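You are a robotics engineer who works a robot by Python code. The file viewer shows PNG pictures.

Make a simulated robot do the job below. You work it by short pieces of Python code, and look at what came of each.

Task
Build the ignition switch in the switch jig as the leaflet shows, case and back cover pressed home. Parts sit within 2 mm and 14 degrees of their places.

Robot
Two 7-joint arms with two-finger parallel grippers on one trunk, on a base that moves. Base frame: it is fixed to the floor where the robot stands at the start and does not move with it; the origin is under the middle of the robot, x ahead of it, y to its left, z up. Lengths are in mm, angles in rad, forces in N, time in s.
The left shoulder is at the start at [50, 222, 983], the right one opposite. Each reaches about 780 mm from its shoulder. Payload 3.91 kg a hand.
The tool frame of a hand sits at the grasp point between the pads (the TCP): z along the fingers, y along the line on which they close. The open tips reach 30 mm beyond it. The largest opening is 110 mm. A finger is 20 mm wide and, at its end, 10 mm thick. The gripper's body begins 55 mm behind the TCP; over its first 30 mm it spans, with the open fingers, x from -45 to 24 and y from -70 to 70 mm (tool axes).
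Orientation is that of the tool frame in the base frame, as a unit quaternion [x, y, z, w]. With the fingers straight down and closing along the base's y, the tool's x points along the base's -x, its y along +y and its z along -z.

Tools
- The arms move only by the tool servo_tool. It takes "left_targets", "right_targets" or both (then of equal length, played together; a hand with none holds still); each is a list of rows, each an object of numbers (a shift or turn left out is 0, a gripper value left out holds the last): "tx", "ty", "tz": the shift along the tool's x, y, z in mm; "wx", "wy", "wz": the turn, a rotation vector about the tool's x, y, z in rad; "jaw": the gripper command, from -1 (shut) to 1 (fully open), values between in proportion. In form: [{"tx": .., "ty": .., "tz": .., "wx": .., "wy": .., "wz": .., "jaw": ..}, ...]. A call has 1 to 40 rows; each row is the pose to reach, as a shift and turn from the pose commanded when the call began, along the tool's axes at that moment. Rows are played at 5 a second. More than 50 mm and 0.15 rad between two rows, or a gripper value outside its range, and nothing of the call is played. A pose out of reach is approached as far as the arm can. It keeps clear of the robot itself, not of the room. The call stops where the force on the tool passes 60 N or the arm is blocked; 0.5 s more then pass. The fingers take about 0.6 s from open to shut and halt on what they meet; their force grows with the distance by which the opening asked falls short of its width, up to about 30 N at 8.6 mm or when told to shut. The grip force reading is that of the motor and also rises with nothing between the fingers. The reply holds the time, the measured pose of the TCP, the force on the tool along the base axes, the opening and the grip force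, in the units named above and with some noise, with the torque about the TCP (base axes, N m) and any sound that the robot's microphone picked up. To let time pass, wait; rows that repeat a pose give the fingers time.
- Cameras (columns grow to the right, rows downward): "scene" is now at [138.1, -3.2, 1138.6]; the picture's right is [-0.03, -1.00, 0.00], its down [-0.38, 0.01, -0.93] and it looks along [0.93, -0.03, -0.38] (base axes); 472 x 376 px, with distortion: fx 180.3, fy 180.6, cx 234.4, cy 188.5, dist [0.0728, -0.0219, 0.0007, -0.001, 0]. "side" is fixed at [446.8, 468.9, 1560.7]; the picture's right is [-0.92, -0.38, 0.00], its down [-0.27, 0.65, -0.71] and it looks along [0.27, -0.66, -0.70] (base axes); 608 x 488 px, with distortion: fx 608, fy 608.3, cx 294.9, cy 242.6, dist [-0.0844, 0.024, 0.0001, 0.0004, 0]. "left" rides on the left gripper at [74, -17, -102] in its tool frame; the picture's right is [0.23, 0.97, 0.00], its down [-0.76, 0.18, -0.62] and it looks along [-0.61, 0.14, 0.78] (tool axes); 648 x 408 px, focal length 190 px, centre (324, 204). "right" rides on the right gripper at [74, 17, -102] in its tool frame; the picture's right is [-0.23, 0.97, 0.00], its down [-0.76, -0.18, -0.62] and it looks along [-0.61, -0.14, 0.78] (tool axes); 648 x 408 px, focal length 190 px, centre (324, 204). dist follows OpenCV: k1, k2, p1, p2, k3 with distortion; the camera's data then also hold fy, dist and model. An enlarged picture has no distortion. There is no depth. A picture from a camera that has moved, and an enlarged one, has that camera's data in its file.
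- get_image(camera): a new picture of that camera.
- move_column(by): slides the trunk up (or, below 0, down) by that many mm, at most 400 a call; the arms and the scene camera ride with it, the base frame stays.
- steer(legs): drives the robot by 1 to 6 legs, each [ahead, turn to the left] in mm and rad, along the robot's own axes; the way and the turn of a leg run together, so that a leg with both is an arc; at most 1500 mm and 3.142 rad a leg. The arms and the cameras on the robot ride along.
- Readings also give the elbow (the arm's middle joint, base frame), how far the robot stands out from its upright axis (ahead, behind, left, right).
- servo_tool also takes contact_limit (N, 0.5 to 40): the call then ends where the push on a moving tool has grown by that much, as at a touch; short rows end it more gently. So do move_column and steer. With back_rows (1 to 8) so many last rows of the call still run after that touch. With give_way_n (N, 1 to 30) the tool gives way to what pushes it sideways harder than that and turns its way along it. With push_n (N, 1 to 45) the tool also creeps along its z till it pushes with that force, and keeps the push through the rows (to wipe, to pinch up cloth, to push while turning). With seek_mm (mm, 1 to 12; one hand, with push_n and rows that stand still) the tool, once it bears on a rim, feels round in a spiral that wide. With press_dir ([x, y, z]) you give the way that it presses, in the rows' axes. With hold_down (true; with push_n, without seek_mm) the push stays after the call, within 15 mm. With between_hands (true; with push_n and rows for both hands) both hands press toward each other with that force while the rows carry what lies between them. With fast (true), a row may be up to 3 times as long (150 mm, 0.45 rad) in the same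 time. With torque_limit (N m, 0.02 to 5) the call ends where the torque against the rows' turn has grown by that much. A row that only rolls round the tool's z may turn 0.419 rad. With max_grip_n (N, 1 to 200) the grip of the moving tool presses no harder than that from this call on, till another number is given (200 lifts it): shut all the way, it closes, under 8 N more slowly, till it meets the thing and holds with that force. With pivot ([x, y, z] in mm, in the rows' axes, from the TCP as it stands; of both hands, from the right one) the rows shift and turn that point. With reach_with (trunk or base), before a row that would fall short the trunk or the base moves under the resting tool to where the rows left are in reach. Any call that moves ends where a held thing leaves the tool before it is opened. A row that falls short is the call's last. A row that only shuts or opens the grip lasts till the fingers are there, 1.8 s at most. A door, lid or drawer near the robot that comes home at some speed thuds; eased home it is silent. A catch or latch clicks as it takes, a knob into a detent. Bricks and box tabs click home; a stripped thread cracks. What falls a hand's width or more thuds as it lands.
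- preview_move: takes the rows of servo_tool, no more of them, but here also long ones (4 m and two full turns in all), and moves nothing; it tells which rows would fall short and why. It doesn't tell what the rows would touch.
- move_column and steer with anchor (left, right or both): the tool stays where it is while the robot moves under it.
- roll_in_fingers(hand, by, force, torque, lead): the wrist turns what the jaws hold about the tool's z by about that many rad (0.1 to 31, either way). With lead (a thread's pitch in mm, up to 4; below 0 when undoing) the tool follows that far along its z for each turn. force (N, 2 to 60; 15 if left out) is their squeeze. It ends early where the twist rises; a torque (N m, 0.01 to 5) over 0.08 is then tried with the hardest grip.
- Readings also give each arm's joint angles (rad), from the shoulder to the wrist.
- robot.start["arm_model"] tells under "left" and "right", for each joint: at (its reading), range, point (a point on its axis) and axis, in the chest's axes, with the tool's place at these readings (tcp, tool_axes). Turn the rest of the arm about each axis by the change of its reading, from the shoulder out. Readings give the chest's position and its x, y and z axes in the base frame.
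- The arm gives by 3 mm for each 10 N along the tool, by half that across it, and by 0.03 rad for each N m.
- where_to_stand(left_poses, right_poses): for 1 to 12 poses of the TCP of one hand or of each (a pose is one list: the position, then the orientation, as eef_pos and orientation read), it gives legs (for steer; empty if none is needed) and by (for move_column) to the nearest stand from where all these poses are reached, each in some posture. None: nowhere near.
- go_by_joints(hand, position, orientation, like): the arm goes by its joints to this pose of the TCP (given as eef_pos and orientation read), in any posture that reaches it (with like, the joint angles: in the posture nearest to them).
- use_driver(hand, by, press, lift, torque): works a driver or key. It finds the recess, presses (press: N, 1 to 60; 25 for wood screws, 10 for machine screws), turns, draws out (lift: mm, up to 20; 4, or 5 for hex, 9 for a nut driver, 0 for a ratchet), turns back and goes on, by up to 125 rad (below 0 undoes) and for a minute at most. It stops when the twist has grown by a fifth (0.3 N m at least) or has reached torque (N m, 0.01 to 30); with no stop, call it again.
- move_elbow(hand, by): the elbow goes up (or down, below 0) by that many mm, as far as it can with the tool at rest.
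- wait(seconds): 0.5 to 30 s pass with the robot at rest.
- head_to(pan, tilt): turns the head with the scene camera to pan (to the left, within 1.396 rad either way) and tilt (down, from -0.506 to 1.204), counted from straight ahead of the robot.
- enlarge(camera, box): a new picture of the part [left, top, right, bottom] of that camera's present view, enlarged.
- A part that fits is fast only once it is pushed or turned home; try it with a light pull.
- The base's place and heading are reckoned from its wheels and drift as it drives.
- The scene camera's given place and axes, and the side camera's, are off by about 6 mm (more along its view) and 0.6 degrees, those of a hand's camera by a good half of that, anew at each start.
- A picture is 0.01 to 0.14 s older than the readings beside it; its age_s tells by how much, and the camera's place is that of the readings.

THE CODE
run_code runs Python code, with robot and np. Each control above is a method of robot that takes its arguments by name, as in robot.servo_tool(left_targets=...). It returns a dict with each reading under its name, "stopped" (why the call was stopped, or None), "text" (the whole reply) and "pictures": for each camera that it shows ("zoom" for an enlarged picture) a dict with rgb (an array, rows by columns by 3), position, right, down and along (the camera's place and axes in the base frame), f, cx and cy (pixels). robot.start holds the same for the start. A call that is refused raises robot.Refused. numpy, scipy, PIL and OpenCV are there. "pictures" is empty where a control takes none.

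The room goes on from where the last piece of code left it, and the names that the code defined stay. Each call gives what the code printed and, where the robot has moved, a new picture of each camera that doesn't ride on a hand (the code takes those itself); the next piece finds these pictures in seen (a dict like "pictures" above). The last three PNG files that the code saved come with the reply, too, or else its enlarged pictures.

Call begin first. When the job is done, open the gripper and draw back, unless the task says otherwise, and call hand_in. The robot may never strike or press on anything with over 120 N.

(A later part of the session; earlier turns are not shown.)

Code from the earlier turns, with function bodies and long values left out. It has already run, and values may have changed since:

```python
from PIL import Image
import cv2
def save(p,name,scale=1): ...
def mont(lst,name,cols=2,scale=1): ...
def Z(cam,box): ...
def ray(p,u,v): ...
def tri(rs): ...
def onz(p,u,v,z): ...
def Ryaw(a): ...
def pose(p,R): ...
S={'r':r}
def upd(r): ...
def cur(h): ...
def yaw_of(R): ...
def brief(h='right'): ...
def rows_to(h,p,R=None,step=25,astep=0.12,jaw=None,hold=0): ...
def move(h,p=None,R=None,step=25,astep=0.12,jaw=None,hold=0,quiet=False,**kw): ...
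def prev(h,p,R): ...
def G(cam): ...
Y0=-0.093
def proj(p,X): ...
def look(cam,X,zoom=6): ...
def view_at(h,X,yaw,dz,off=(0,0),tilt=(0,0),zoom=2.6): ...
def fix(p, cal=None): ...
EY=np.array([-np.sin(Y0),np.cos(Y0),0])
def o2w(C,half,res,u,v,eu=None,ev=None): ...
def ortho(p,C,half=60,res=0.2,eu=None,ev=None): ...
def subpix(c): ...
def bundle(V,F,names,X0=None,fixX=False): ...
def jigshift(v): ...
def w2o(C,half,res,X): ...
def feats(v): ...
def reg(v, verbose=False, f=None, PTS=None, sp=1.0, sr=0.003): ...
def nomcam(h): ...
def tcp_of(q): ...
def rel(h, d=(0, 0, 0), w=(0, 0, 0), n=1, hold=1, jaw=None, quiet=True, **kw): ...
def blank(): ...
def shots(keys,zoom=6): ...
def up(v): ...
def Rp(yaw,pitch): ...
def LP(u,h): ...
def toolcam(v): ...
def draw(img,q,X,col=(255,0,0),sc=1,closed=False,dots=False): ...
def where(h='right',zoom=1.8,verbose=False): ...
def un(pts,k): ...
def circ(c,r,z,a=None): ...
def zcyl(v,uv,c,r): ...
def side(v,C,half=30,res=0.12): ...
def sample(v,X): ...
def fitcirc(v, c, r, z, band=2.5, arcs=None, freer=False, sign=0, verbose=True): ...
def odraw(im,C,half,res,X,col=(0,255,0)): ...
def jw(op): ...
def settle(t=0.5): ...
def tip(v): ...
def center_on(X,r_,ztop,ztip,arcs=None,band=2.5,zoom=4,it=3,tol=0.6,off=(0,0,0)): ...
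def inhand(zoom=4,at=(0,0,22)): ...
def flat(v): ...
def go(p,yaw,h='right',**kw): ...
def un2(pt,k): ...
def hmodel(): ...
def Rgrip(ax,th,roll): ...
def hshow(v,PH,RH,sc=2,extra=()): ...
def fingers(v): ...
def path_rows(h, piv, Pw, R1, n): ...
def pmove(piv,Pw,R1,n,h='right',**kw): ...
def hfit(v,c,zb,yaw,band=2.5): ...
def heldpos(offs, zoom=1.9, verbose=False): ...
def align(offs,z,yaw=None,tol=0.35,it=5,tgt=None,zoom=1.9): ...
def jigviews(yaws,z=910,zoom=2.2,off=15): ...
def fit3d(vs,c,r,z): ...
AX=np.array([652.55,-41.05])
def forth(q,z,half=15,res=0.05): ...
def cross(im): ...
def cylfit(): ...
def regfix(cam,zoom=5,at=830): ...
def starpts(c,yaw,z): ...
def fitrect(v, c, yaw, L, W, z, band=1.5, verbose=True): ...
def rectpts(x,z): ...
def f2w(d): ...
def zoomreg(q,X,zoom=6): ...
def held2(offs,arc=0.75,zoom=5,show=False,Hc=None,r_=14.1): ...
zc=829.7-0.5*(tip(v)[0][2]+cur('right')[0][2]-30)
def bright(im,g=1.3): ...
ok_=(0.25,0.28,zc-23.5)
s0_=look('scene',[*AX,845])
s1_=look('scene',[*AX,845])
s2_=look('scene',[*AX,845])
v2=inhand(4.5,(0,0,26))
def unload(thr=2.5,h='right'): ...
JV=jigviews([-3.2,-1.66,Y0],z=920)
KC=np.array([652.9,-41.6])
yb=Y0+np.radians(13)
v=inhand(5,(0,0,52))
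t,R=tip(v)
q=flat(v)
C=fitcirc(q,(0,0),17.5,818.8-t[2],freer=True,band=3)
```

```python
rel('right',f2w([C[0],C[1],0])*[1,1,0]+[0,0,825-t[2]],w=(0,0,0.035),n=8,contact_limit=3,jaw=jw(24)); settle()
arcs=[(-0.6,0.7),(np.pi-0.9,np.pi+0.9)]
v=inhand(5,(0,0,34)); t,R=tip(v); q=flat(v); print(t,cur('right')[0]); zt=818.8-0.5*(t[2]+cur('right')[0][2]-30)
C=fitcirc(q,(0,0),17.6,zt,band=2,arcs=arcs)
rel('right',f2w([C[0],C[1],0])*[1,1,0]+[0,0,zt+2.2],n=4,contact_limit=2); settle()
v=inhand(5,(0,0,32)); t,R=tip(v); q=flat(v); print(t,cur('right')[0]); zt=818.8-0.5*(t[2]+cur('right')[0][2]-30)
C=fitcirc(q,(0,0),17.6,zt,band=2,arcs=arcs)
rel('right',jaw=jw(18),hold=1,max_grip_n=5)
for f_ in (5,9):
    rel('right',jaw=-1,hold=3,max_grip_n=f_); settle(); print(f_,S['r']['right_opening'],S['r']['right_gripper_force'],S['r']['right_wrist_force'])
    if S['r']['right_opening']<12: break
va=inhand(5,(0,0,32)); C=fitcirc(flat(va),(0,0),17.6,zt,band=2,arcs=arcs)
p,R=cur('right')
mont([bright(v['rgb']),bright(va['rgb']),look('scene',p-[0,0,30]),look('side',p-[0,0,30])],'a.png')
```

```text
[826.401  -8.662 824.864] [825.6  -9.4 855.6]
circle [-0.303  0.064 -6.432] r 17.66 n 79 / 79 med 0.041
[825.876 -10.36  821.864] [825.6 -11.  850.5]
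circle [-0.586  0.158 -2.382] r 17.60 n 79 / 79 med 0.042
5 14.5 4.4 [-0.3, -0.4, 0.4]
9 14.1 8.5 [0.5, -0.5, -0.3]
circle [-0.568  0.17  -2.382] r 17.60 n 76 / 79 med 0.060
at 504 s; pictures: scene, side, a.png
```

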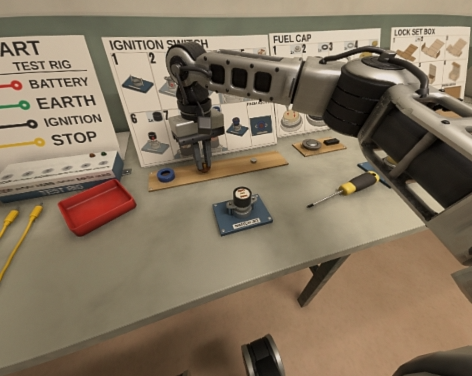

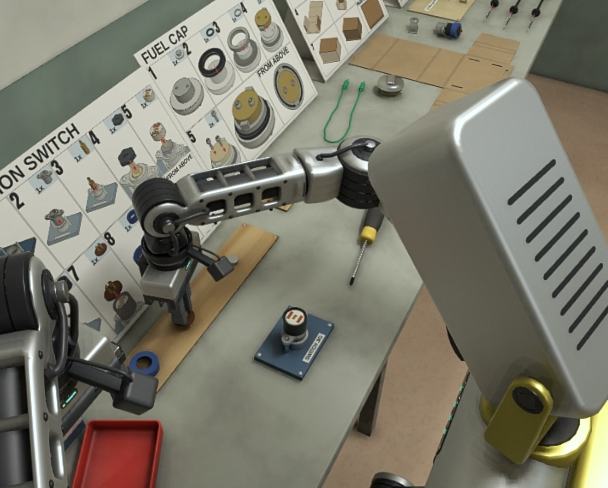

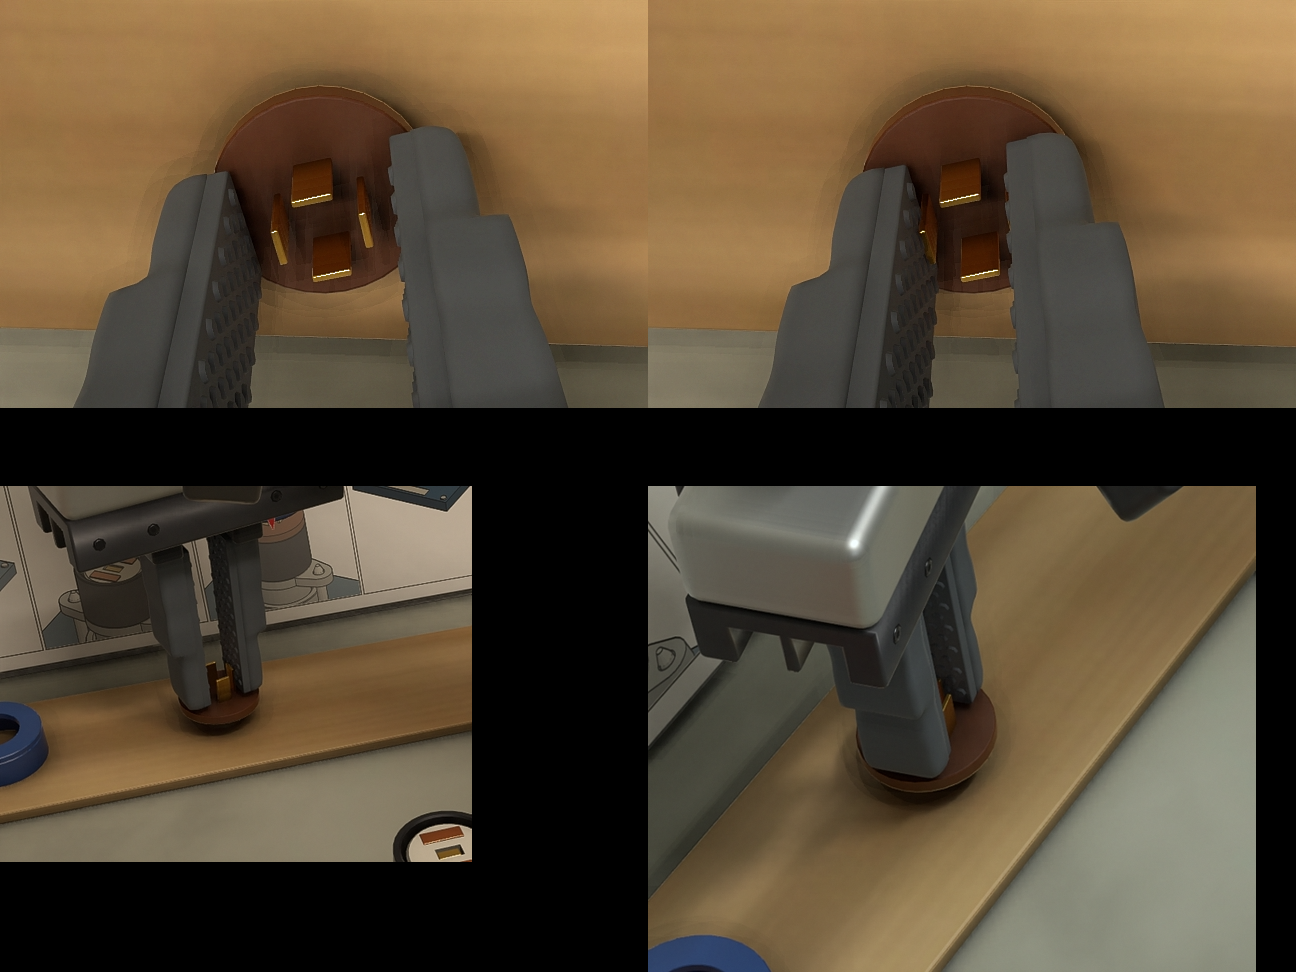

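```python
rel('right',(0,0,3),n=3); settle(2); brief()
vb=inhand(5,(0,0,32)); C=fitcirc(flat(vb),(0,0),17.6,zt,band=2,arcs=arcs)
assert S['r']['right_opening']>13
rel('right',(0,0,4),n=2)
pmove([0,0,30],[735,-38,824],Ryaw(Y0),12)
pmove([0,0,30],[715,-45,881],Ryaw(Y0),8)
pmove([0,0,30],[*KC,881],Ryaw(Y0),9); settle()
vb=inhand(6,(0,0,32)); C=fitcirc(flat(vb),(0,0),17.6,zt,band=2,arcs=arcs)
ob=(C[0],C[1],zt-3.8)
X,R,q=align(ob,867.5,Y0,tgt=KC,tol=0.3,it=7)
im=cv2.resize(bright(vb['rgb'],1.5),None,fx=1.5,fy=1.5,interpolation=cv2.INTER_CUBIC); draw(im,flat(vb),circ(C,17.6,zt),(0,255,0),1.5)
mont([im,cv2.resize(bright(look('scene',[*AX,860])['rgb']),None,fx=1.6,fy=1.6)],'a.png')
```

```text
right t 506.6 pos [826.  -10.6 853.5] yaw 0.168 z [-0.002  0.002 -1.   ] F [0.6, -0.5, 0.1] M [0.03, -0.02, -0.02] open 14.1 grip 8.6 stop None
circle [-0.577  0.177 -2.382] r 17.60 n 76 / 79 med 0.054
right t 510.2 pos [734.2 -38.9 852.5] yaw -0.092 z [ 0.002  0.002 -1.   ] F [0.0, -0.4, -0.2] M [-0.03, 0.0, 0.0] open 14.1 grip 8.2 stop None
    ["right joints allow a turn about the tool's z of: [5.061, -0.873]"]
right t 512.2 pos [715.  -44.4 911.6] yaw -0.092 z [ 0.  0. -1.] F [0.1, -0.5, 0.9] M [0.01, 0.0, 0.02] open 14.1 grip 8.0 stop None
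    ["right joints allow a turn about the tool's z of: [5.411, -1.047]"]
right t 514.3 pos [653.4 -42.2 911.6] yaw -0.092 z [ 0.  0. -1.] F [-0.1, 0.5, -0.8] M [0.04, 0.0, 0.01] open 14.1 grip 8.1 stop None
    ["right joints allow a turn about the tool's z of: [5.236, -1.222]"]
circle [-0.507  0.085 -2.382] r 17.60 n 77 / 79 med 0.051
held [653.896 -41.739 875.162] err [ 1.346 -0.689] tilt [-1.209  2.051] yaw -0.0924 n 5
held [653.232 -41.071 866.776] err [ 0.682 -0.021] tilt [-2.06   1.218] yaw -0.0922 n 5
held [652.245 -40.77  867.859] err [-0.305  0.28 ] tilt [-0.475  1.216] yaw -0.0928 n 5
held [652.823 -41.981 867.909] err [ 0.273 -0.931] tilt [-1.575  0.614] yaw -0.0922 n 5
held [652.825 -41.939 867.922] err [ 0.275 -0.889] tilt [-1.553  0.747] yaw -0.0921 n 5
held [652.827 -41.94  867.865] err [ 0.277 -0.89 ] tilt [-1.564  0.762] yaw -0.0920 n 5
held [653.336 -41.132 867.745] err [ 0.786 -0.082] tilt [-3.6    2.242] yaw -0.0921 n 5
at 521 s; pictures: scene, side, a.png
```

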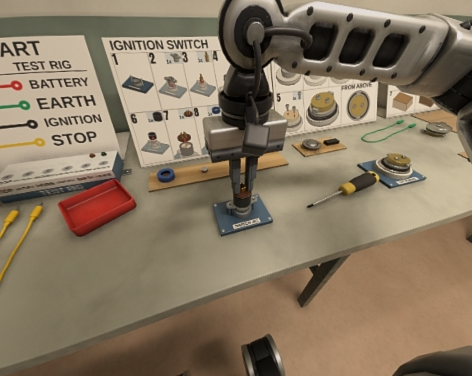

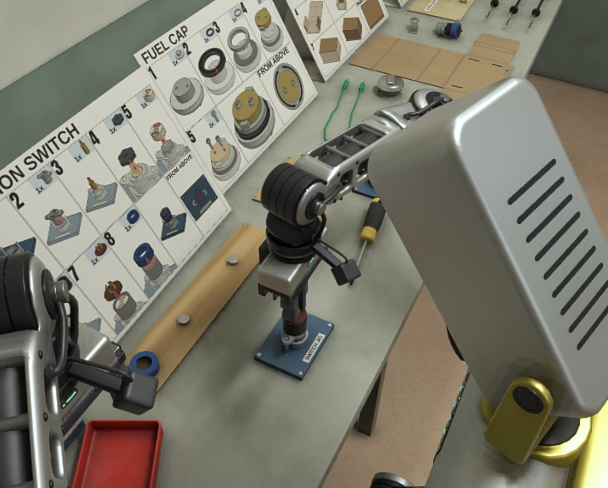

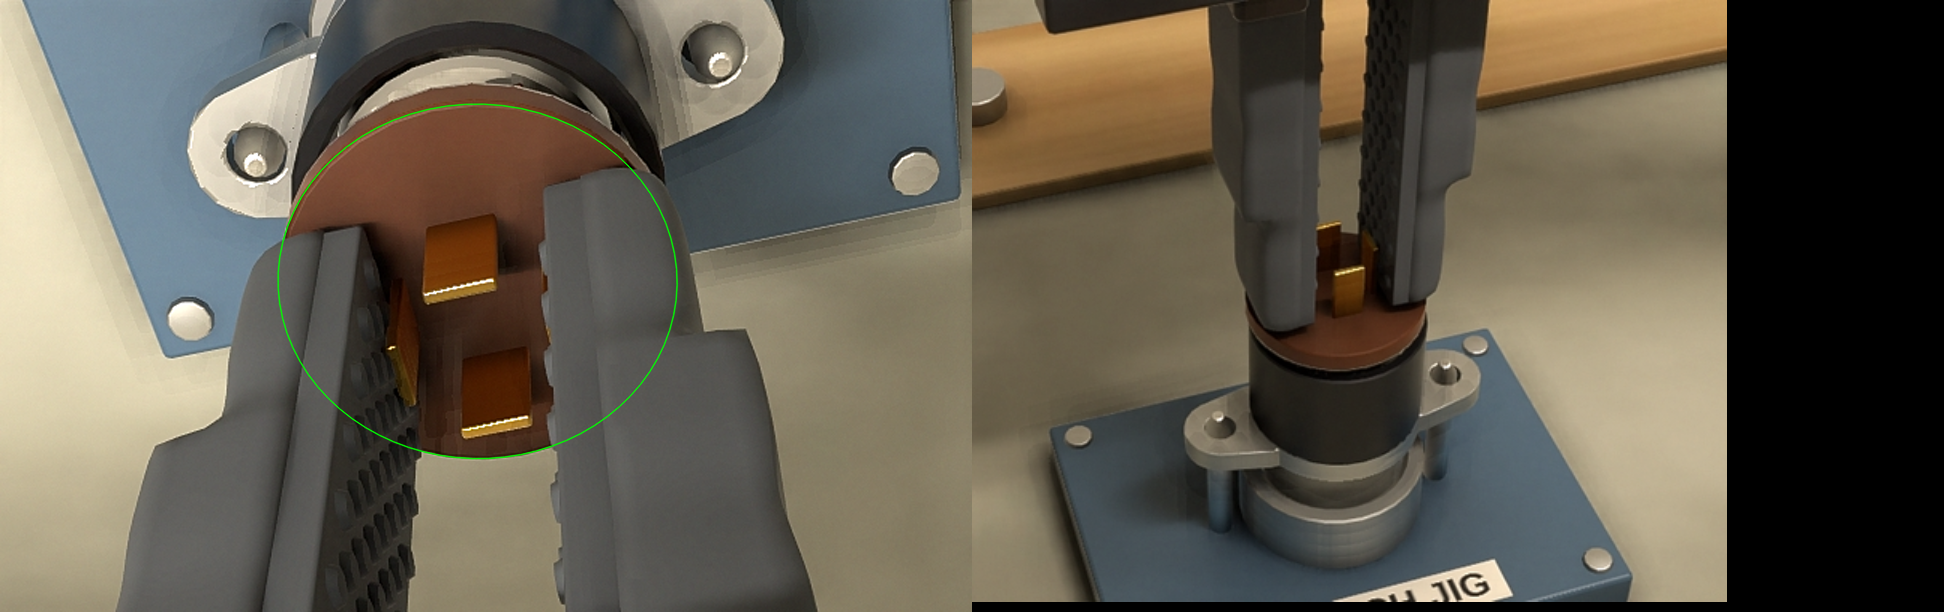

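```python
r=rel('right',(-0.4,-0.4,-6.5),n=12,hold=0,contact_limit=2.5,quiet=False); settle(); brief()
X,R,q=heldpos(ob)
def conc():
    v=inhand(6,(4,0,36)); sv=look('scene',[*AX,860]); 
    return [cv2.resize(bright(v['rgb'][:330,130:520],1.5),None,fx=2,fy=2,interpolation=cv2.INTER_CUBIC),cv2.resize(bright(sv['rgb'][110:330,130:340],1.7),None,fx=3,fy=3,interpolation=cv2.INTER_CUBIC)]
mont(conc(),'a.png')
```

```text
right t 522.9 pos [651.1 -42.4 899.9] yaw -0.092 z [ 0.     0.002 -1.   ] F [0.7, 0.1, 1.4] M [0.02, 0.05, 0.01] open 14.1 grip 8.7 stop stopped in row 7 (right hand): the force on the tool changed by as much as was asked; the commanded pose now lies on the row's line, as far along as the tool got
    ["right joints allow a turn about the tool's z of: [5.236, -1.222]", "stopped in row 7 (right hand): the force on the tool changed by as much as was asked; the commanded pose now lies on the row's line, as far along as the tool got"]
right t 523.5 pos [651.1 -42.4 899.9] yaw -0.092 z [ 0.     0.002 -1.   ] F [-0.6, -0.5, -0.2] M [0.01, 0.0, 0.0] open 14.1 grip 8.3 stop None
held [652.749 -42.081 864.844] err [ 0.199 -1.031] tilt [-0.676  2.063] yaw -0.0924 n 5
at 523 s; pictures: scene, side, a.png
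```

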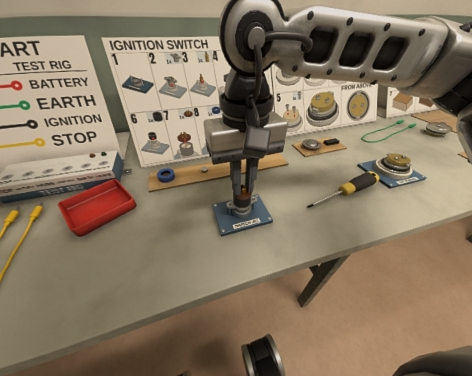

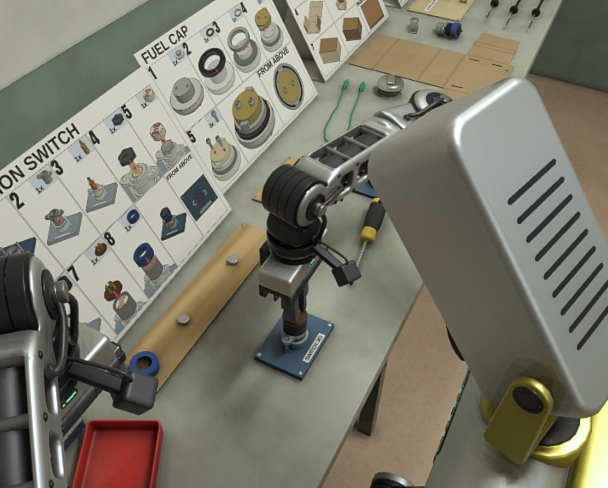

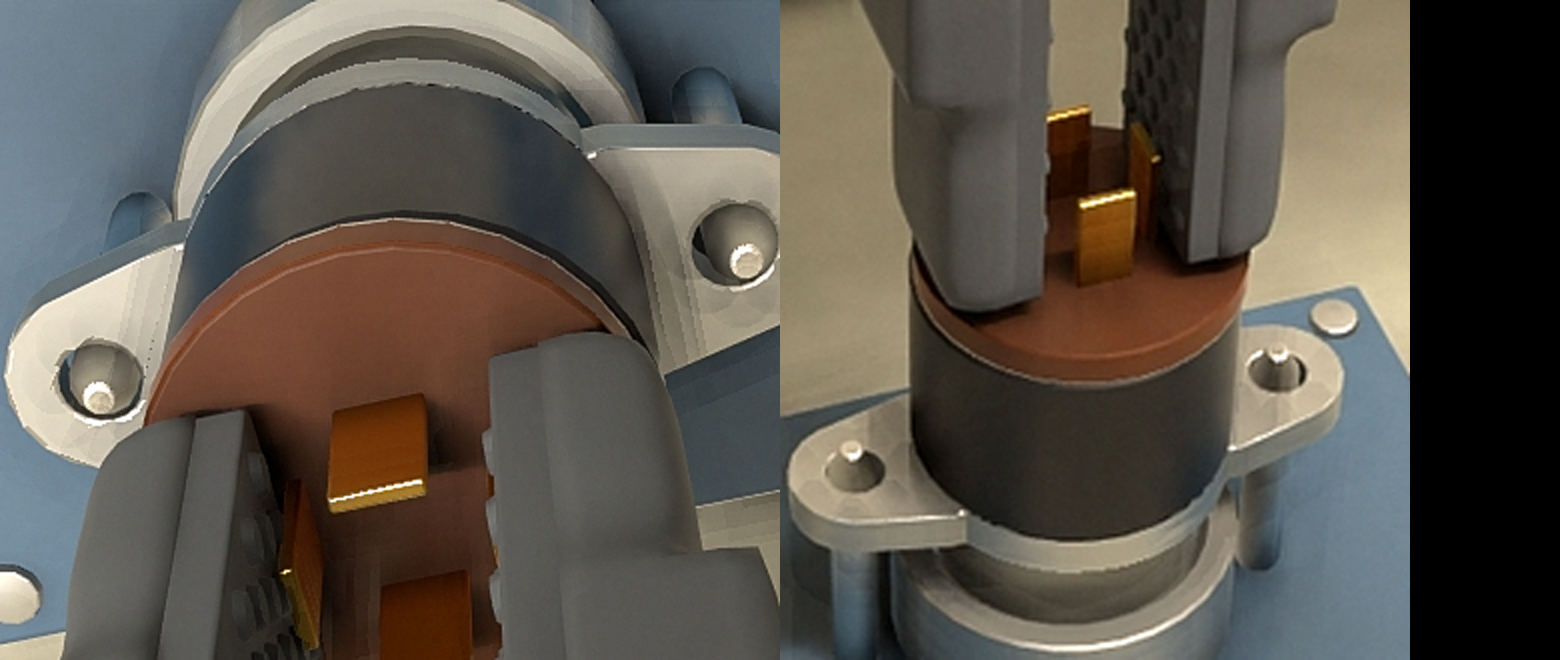

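```python
rel('right',EY*0.55,hold=2); settle(); brief(); X,R,q=heldpos(ob)
mont(conc(),'a.png')
```

```text
right t 524.6 pos [652.8 -41.1 901.5] yaw -0.092 z [ 0.  0. -1.] F [0.1, 0.6, -0.1] M [-0.03, 0.05, -0.04] open 14.1 grip 8.4 stop None
held [653.191 -40.99  864.74 ] err [0.641 0.06 ] tilt [-1.309 -0.124] yaw -0.0927 n 5
at 525 s; pictures: scene, side, a.png
```

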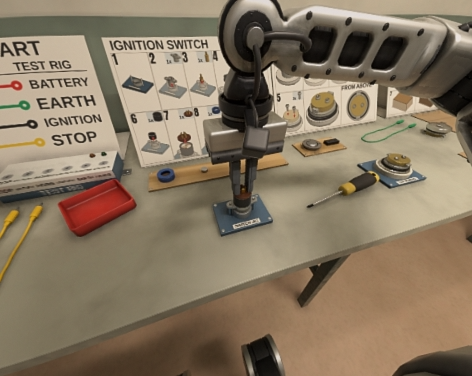

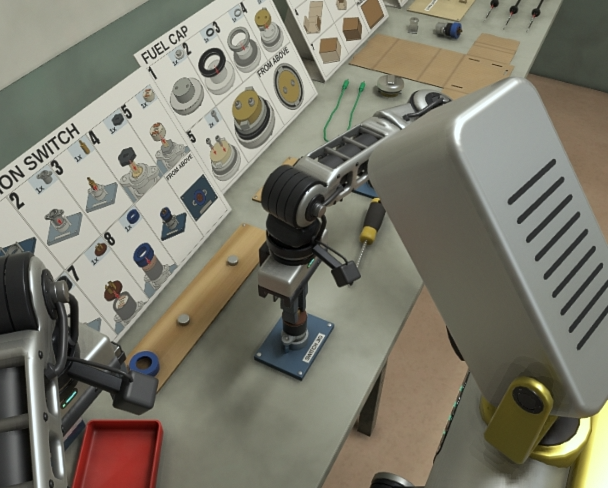

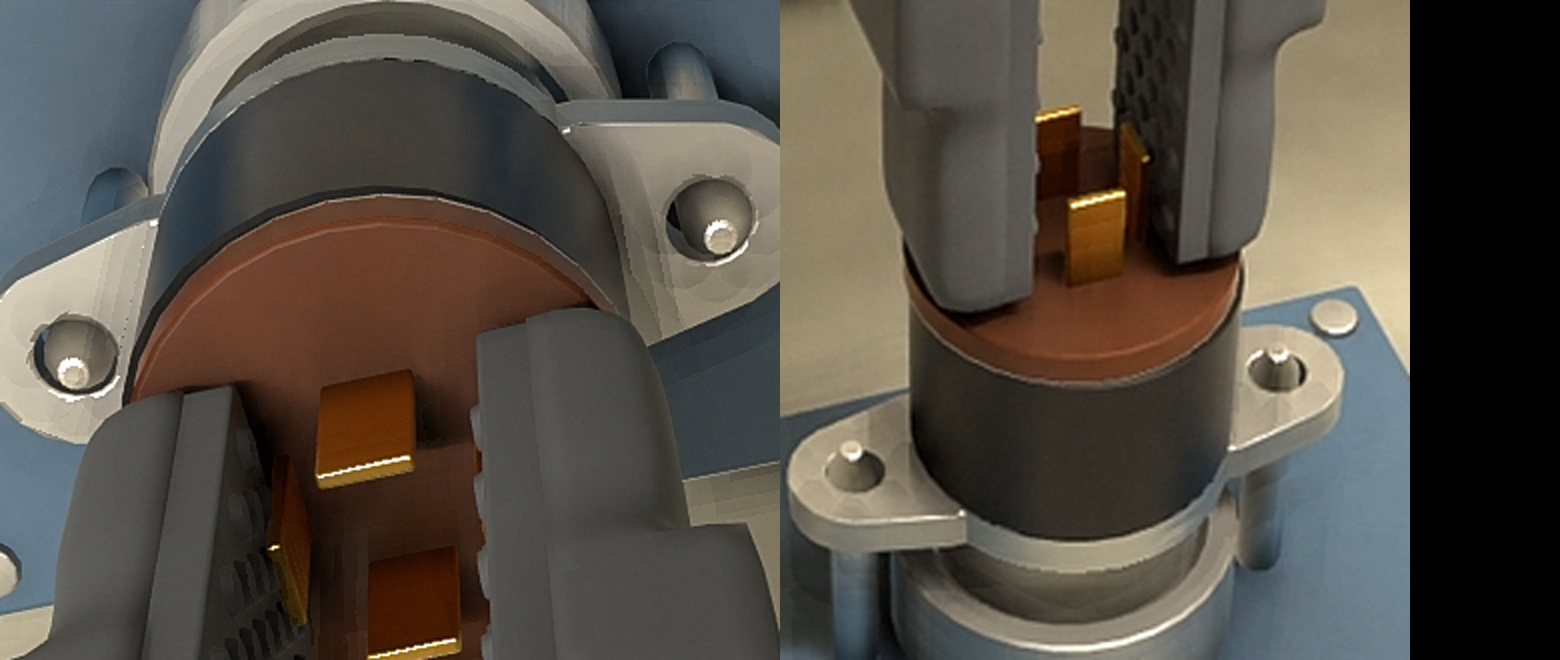

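```python
rel('right',jaw=jw(19),hold=3); rel('right',jaw=jw(46),hold=3)
X,R,q=heldpos((0,0.3,0))
rel('right',np.r_[KC-X[:2],855-X[2]],n=8,contact_limit=3); settle()
X,R,q=heldpos((0,0.3,0))
rel('right',jaw=jw(39),hold=1,max_grip_n=5)
rel('right',jaw=-1,hold=4,max_grip_n=7); settle(); brief()
rel('right',jaw=jw(40),hold=3); rel('right',jaw=jw(48),hold=2); settle()
mont(conc(),'a.png')
```

```text
held [653.658 -40.813 871.203] err [1.108 0.237] tilt [-1.207 -0.252] yaw -0.0930 n 4
held [653.034 -41.415 854.997] err [ 0.484 -0.365] tilt [-3.931  0.436] yaw -0.0931 n 4
right t 533.0 pos [653.2 -42.5 885.8] yaw -0.094 z [-0.002  0.    -1.   ] F [0.8, 0.9, -0.5] M [-0.02, -0.02, 0.03] open 35.3 grip 7.9 stop None
at 536 s; pictures: scene, side, a.png
```

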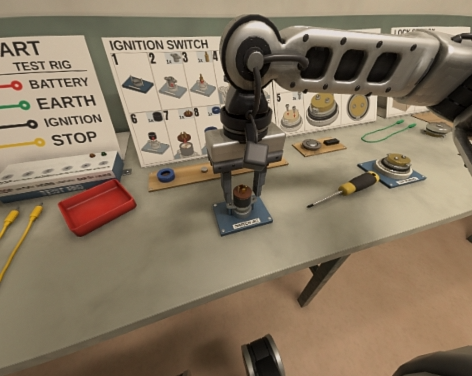

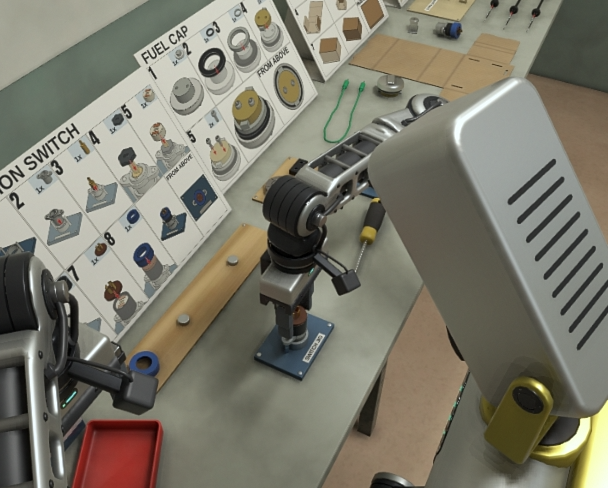

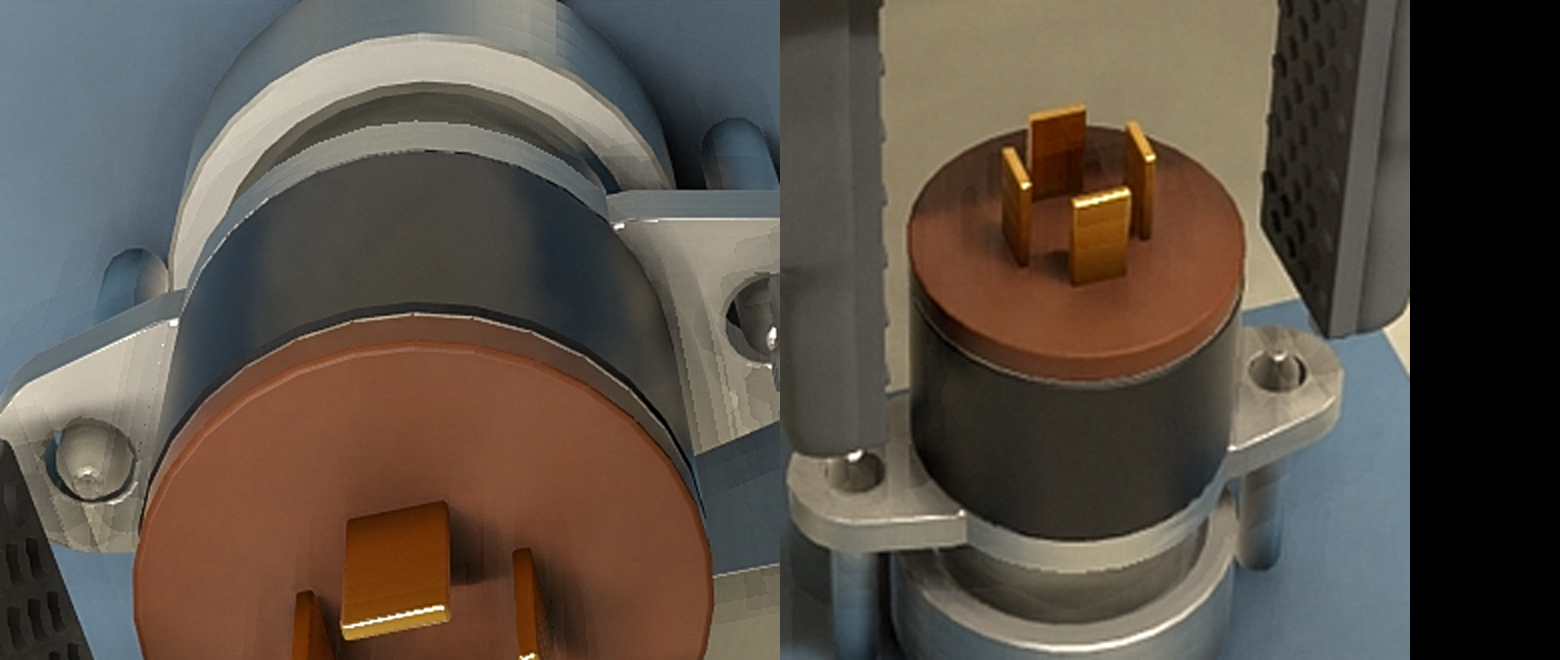

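```python
rel('right',(0,0,32),n=6)
go(np.r_[KC,915],Y0-np.pi/2)
X,R,q=align((0,0.3,0),883,None,tgt=KC,tol=0.6,it=3)
rel('right',np.r_[KC-X[:2],855-X[2]],n=10,contact_limit=3); settle()
X,R,q=align((0,0.3,0),855,None,tgt=KC,tol=0.6,it=3)
rel('right',jaw=jw(39),hold=1,max_grip_n=5)
rel('right',jaw=-1,hold=4,max_grip_n=7); settle(); brief()
rel('right',jaw=jw(40),hold=3); rel('right',jaw=jw(52),hold=2); settle()
mont(conc(),'a.png')
rel('right',(0,0,38),n=6)
JV=jigviews([-3.2,-1.66,Y0],z=925)
Bs=fit3d(JV,KC,17.4,868)
mont([cross(bright(ortho(v,[*AX,868],22,0.09),1.5)) for v in JV],'b.png',cols=3)
```

```text
right t 540.9 pos [651.7 -41.5 915.9] yaw -1.663 z [-0.004  0.002 -1.   ] F [0.5, -0.1, 0.0] M [-0.01, -0.03, 0.03] open 48.2 grip 0.0 stop None
held [653.201 -41.745 886.146] err [ 0.651 -0.695] tilt [-2.56   1.561] yaw -1.6604 n 4
held [653.043 -41.744 882.807] err [ 0.493 -0.694] tilt [-2.657  0.186] yaw -1.6615 n 4
held [653.541 -41.144 855.368] err [ 0.991 -0.094] tilt [-3.928  1.203] yaw -1.6616 n 3
held [653.129 -42.172 855.296] err [ 0.579 -1.122] tilt [-2.177  2.348] yaw -1.6622 n 3
held [653.042 -42.218 855.094] err [ 0.492 -1.168] tilt [-2.115  2.288] yaw -1.6629 n 3
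right t 549.6 pos [651.9 -42.5 885.5] yaw -1.667 z [-0.001  0.001 -1.   ] F [0.9, 0.2, -0.2] M [0.0, -0.03, 0.01] open 35.4 grip 6.4 stop None
reg n 4 d [-0.432  0.394  0.294] [-0.022  1.641 -0.844] rms px 0.18
reg n 5 d [ 0.26  -1.232 -0.668] [-0.255 -0.589  0.94 ] rms px 0.13
reg n 6 d [-0.264 -0.142  0.06 ] [ 0.259  0.729 -0.483] rms px 0.14
circle [652.195 -41.802 868.   ] r 17.81 n 120 / 120 med 0.020
circle [652.38 -41.79 868.  ] r 17.62 n 120 / 120 med 0.072
circle [652.384 -41.604 868.   ] r 17.62 n 120 / 120 med 0.049
3d [652.33  -41.716 868.136] [0.13, 0.07, 0.13]
at 565 s; pictures: scene, side, a.png, b.png
```

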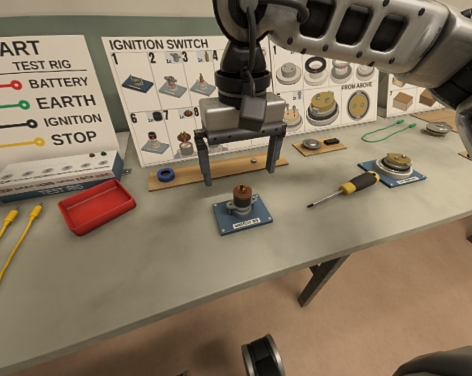

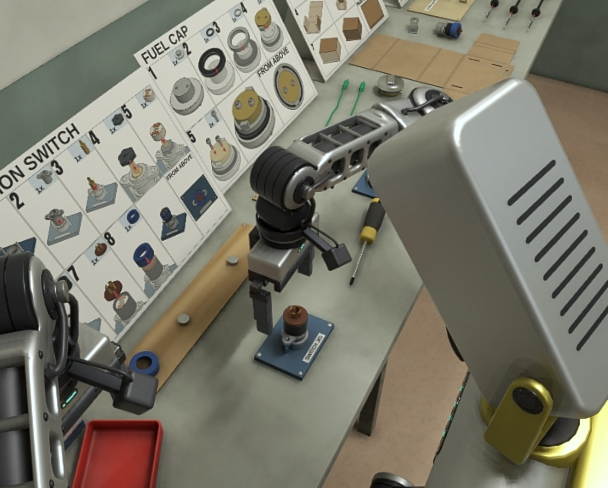

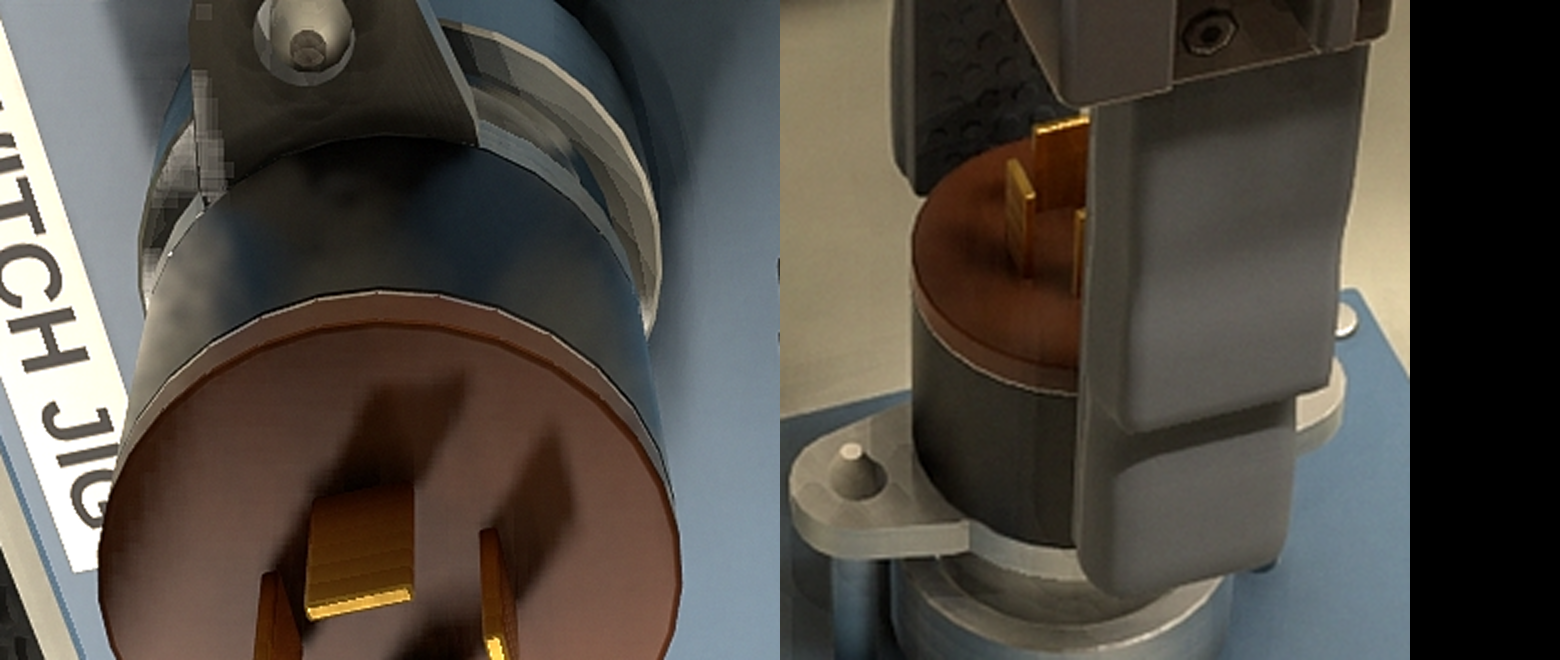

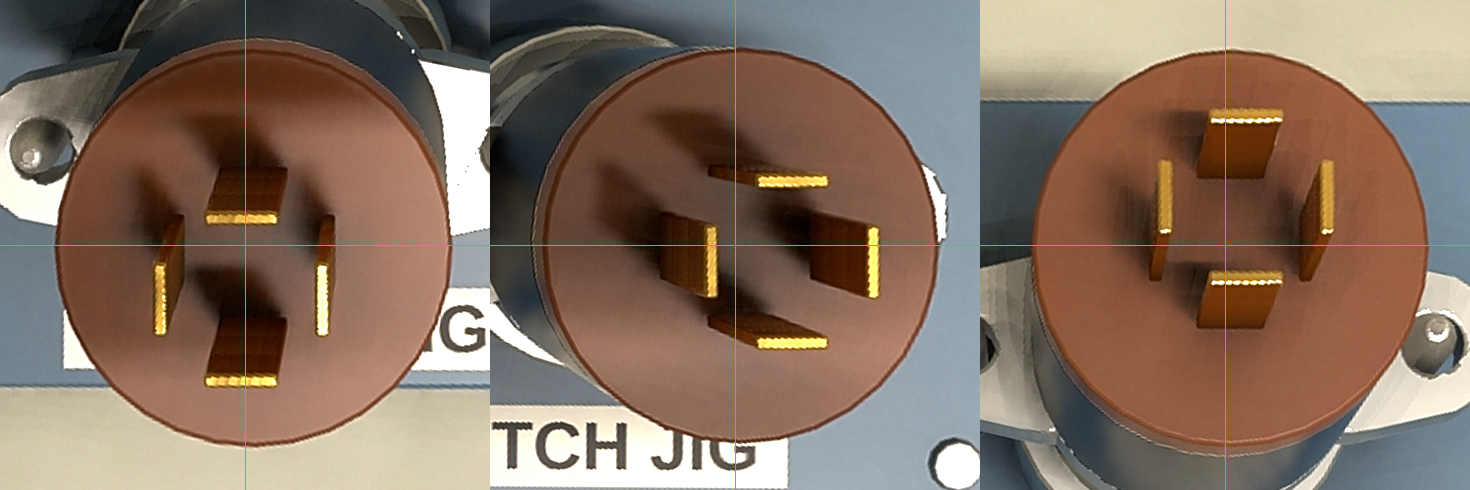

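```python
BC=np.array([652.35,-41.7])
move('right',[770,40,925],Ryaw(Y0),quiet=True,jaw=jw(54))
go(np.array([834,87,872]),Y0)
v,C=center_on(np.array([834,87,820.8]),11.8,820.8,828,it=2,zoom=5,band=3.5)
v,C=center_on(C,11.8,820.8,809,it=3,zoom=5,tol=0.7)
zb=820.8-0.5*(tip(v)[0][2]+cur('right')[0][2]-30); print('top above tips',zb)
rel('right',jaw=jw(46),hold=1,max_grip_n=5)
for f_ in (5,15):
    rel('right',jaw=-1,hold=3,max_grip_n=f_); settle(); print(f_,S['r']['right_opening'],S['r']['right_gripper_force'],S['r']['right_wrist_force'])
va=inhand(5,(0,0,22)); Ca=fitcirc(flat(va),(0,0),11.8,zb,freer=True,band=1.5)
rel('right',(0,0,3),n=3); settle(2); brief()
vb=inhand(5,(0,0,22)); Cb=fitcirc(flat(vb),(0,0),11.8,zb,freer=True,band=1.5)
im=cv2.resize(bright(vb['rgb'],1.5),None,fx=2,fy=2,interpolation=cv2.INTER_CUBIC); q=flat(vb)
draw(im,q,circ(Cb,11.8,zb),(0,255,0),2);draw(im,q,circ(Cb,20.4,zb-0.5),(0,255,0),2);draw(im,q,circ(Cb,20.4,zb-14.5),(255,0,0),2)
Image.fromarray(im).save('a.png')
```

```text
right t 570.4 pos [834.3  87.  871.6] yaw -0.094 z [ 0.  0. -1.] F [-0.6, -0.6, 0.4] M [0.05, -0.03, -0.03] open 58.6 grip 0.0 stop None
circle [835.479  88.939 820.8  ] r 11.61 n 120 / 120 med 0.076
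  tip [834.914  88.772 841.067] d [  0.565   0.167 -13.067] tilt [-2.854 -3.017] yaw -0.093
circle [834.596  87.905 820.8  ] r 11.68 n 120 / 120 med 0.041
  tip [834.821  87.266 827.962] d [-0.225  0.639  0.038] tilt [-1.048 -1.57 ] yaw -0.095
circle [834.596  87.905 820.8  ] r 11.80 n 120 / 120 med 0.050
  tip [834.821  87.266 827.962] d [ -0.225   0.639 -18.962] tilt [-1.048 -1.57 ] yaw -0.095
circle [833.755  88.183 820.8  ] r 11.63 n 120 / 120 med 0.039
  tip [834.123  87.824 808.908] d [-0.367  0.359  0.092] tilt [-3.089 -1.235] yaw -0.096
top above tips 10.99606270921231
5 40.9 6.2 [-0.6, 0.2, 0.3]
15 41.0 14.1 [-0.9, 0.1, 0.1]
circle [-0.005  0.331 10.996] r 11.73 n 120 / 120 med 0.034
right t 580.8 pos [834.7  87.3 843.1] yaw -0.094 z [ 0.  0. -1.] F [0.1, -0.1, 0.1] M [0.0, -0.01, -0.03] open 41.0 grip 14.8 stop None
circle [-0.005  0.313 10.996] r 11.73 n 120 / 120 med 0.038
at 581 s; pictures: scene, side, a.png
```

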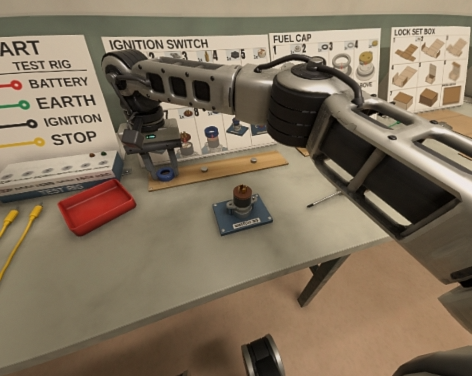

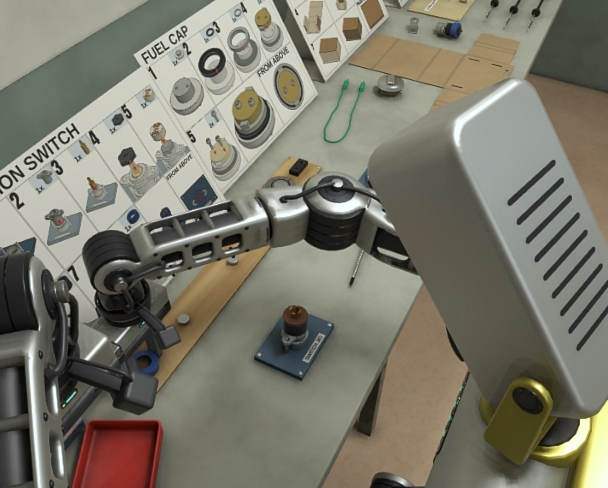

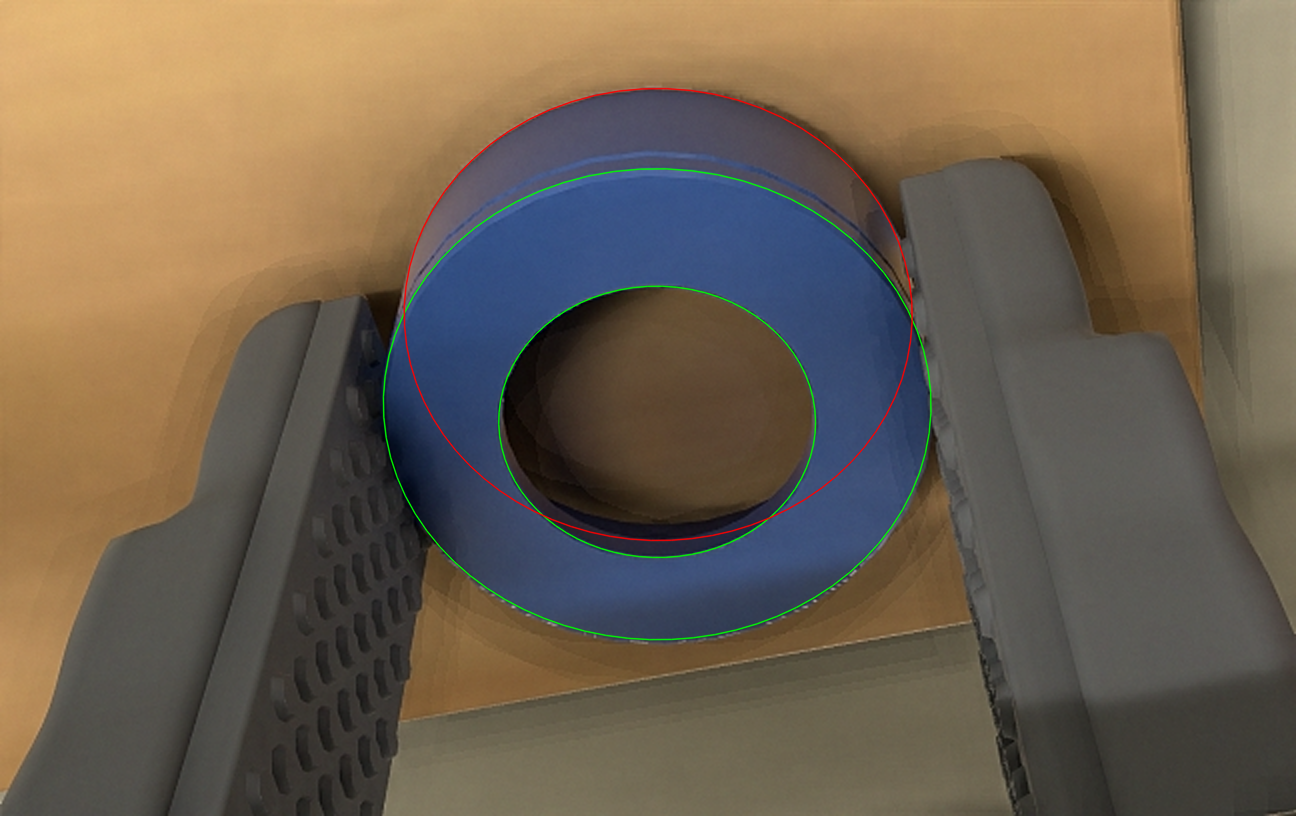

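```python
ov=(Cb[0],Cb[1],zb-14.8)
rel('right',(0,0,4),n=2)
pmove([0,0,30],[765,70,818],Ryaw(Y0),8)
pmove([0,0,30],[738,-35,820],Ryaw(Y0),10)
pmove([0,0,30],[722,-45,891],Ryaw(Y0),9)
pmove([0,0,30],[*BC,891],Ryaw(Y0),9); settle()
vb=inhand(5,(0,0,22)); Cb=fitcirc(flat(vb),(0,0),11.8,zb,freer=True,band=1.5)
X,R,q=align(ov,884,Y0,tgt=BC,tol=0.8,it=3)
X,R,q=align(ov,870.5,Y0,tgt=BC,tol=0.35,it=8)
mont(conc(),'a.png')
```

```text
right t 583.5 pos [765.6  71.4 849.1] yaw -0.094 z [ 0.  0. -1.] F [-0.7, 0.3, -0.5] M [-0.01, 0.03, 0.01] open 41.0 grip 13.7 stop None
    ["right joints allow a turn about the tool's z of: [5.061, -1.047]"]
right t 585.9 pos [738.1 -35.4 849.3] yaw -0.086 z [ 0.002 -0.    -1.   ] F [-0.9, 0.7, 0.9] M [0.0, 0.0, 0.0] open 41.0 grip 14.2 stop None
    ["right joints allow a turn about the tool's z of: [5.061, -0.873]"]
right t 588.0 pos [720.6 -44.4 920.8] yaw -0.096 z [ 0.  0. -1.] F [-0.4, -0.4, -0.2] M [0.02, 0.0, 0.0] open 41.0 grip 13.4 stop None
    ["right joints allow a turn about the tool's z of: [5.411, -1.047]"]
right t 590.1 pos [653.7 -43.8 922.3] yaw -0.096 z [ 0.002 -0.    -1.   ] F [-0.4, 0.0, -0.2] M [0.01, 0.0, 0.01] open 41.0 grip 14.0 stop None
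    ["right joints allow a turn about the tool's z of: [5.236, -1.222]"]
circle [ 0.166  0.309 10.996] r 11.85 n 120 / 120 med 0.036
held [655.164 -41.891 887.664] err [ 2.614 -0.841] tilt [-0.437 -0.184] yaw -0.0961 n 4
held [652.286 -42.449 884.194] err [-0.264 -1.399] tilt [ 1.943 -1.809] yaw -0.0972 n 4
held [652.291 -42.457 884.215] err [-0.259 -1.407] tilt [ 1.956 -1.806] yaw -0.0973 n 4
held [652.616 -41.14  870.473] err [ 0.066 -0.09 ] tilt [-1.002  1.071] yaw -0.0881 n 4
held [651.833 -41.472 870.455] err [-0.717 -0.422] tilt [0.255 0.236] yaw -0.0955 n 4
held [652.655 -41.823 870.335] err [ 0.105 -0.773] tilt [1.352 0.388] yaw -0.0964 n 4
at 596 s; pictures: scene, side, a.png
```

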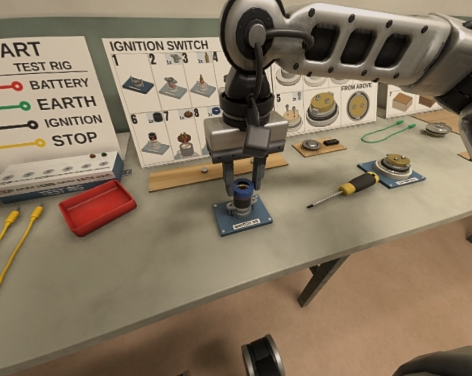

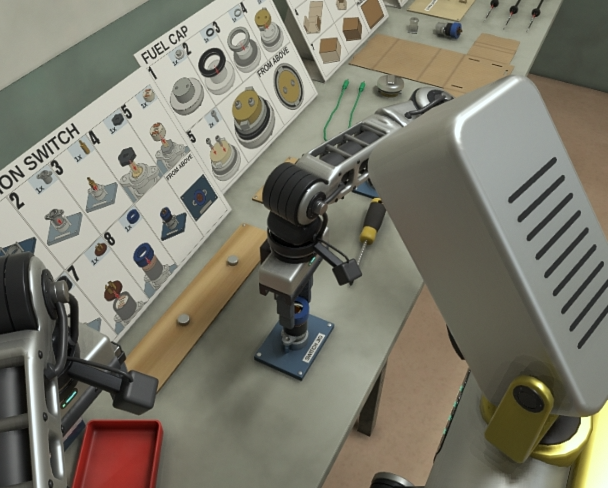

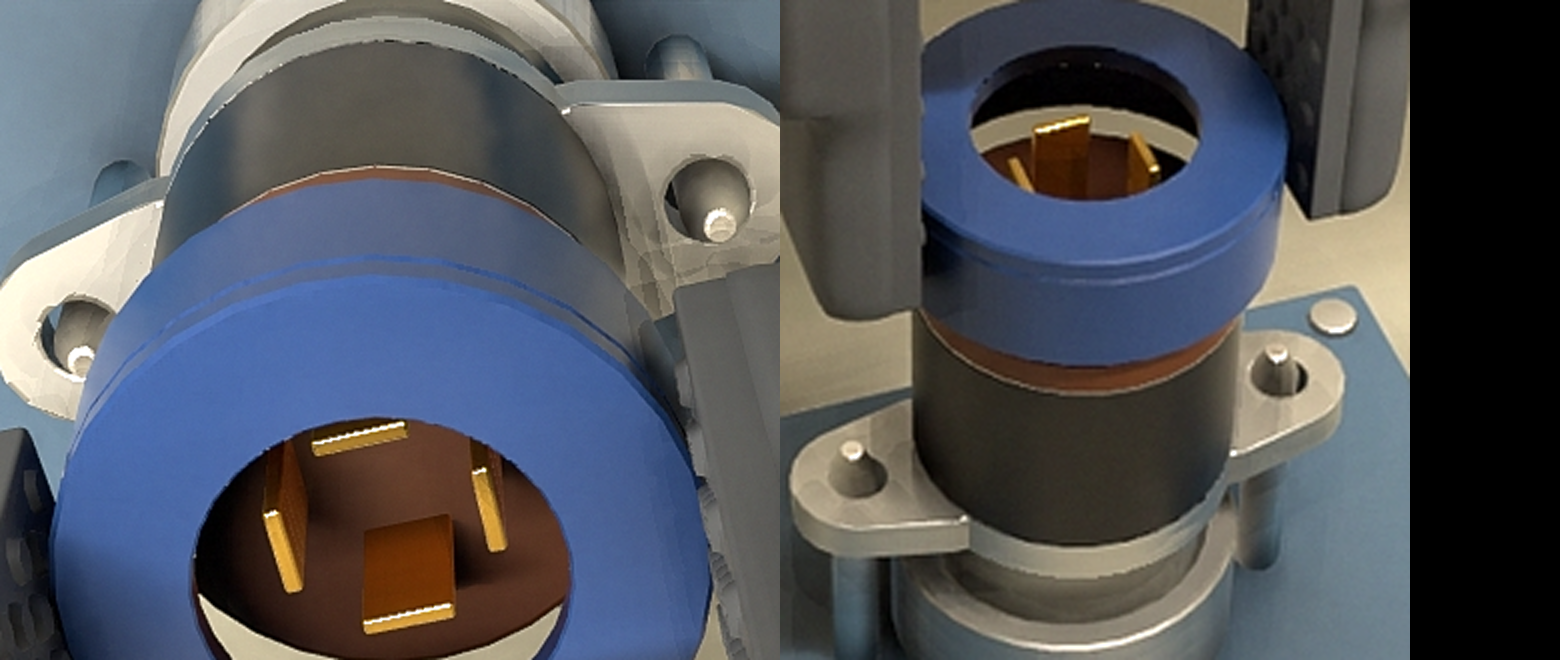

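```python
r=rel('right',(-0.2,0,-16),n=24,hold=0,contact_limit=3.5,quiet=False); settle(); brief()
X,R,q=heldpos(ov)
vb=inhand(5,(0,0,22)); Cb=fitcirc(flat(vb),(0,0),11.8,zb,freer=True,band=1.5)
mont(conc(),'a.png')
```

```text
right t 597.2 pos [651.4 -42.7 903. ] yaw -0.096 z [ 0.     0.002 -1.   ] F [-0.5, 0.2, 1.5] M [-0.03, 0.01, 0.0] open 41.0 grip 14.4 stop stopped in row 6 (right hand): the force on the tool changed by as much as was asked; the commanded pose now lies on the row's line, as far along as the tool got
    ["right joints allow a turn about the tool's z of: [5.236, -1.222]", "stopped in row 6 (right hand): the force on the tool changed by as much as was asked; the commanded pose now lies on the row's line, as far along as the tool got"]
right t 597.8 pos [651.3 -42.7 903. ] yaw -0.096 z [ 0.     0.002 -1.   ] F [0.4, -0.8, -0.6] M [0.01, 0.04, 0.06] open 41.0 grip 14.3 stop None
held [652.518 -41.728 869.324] err [-0.032 -0.678] tilt [-1.376 -0.2  ] yaw -0.0956 n 4
circle [ 0.06   0.364 10.996] r 11.73 n 120 / 120 med 0.046
at 598 s; pictures: scene, side, a.png
```

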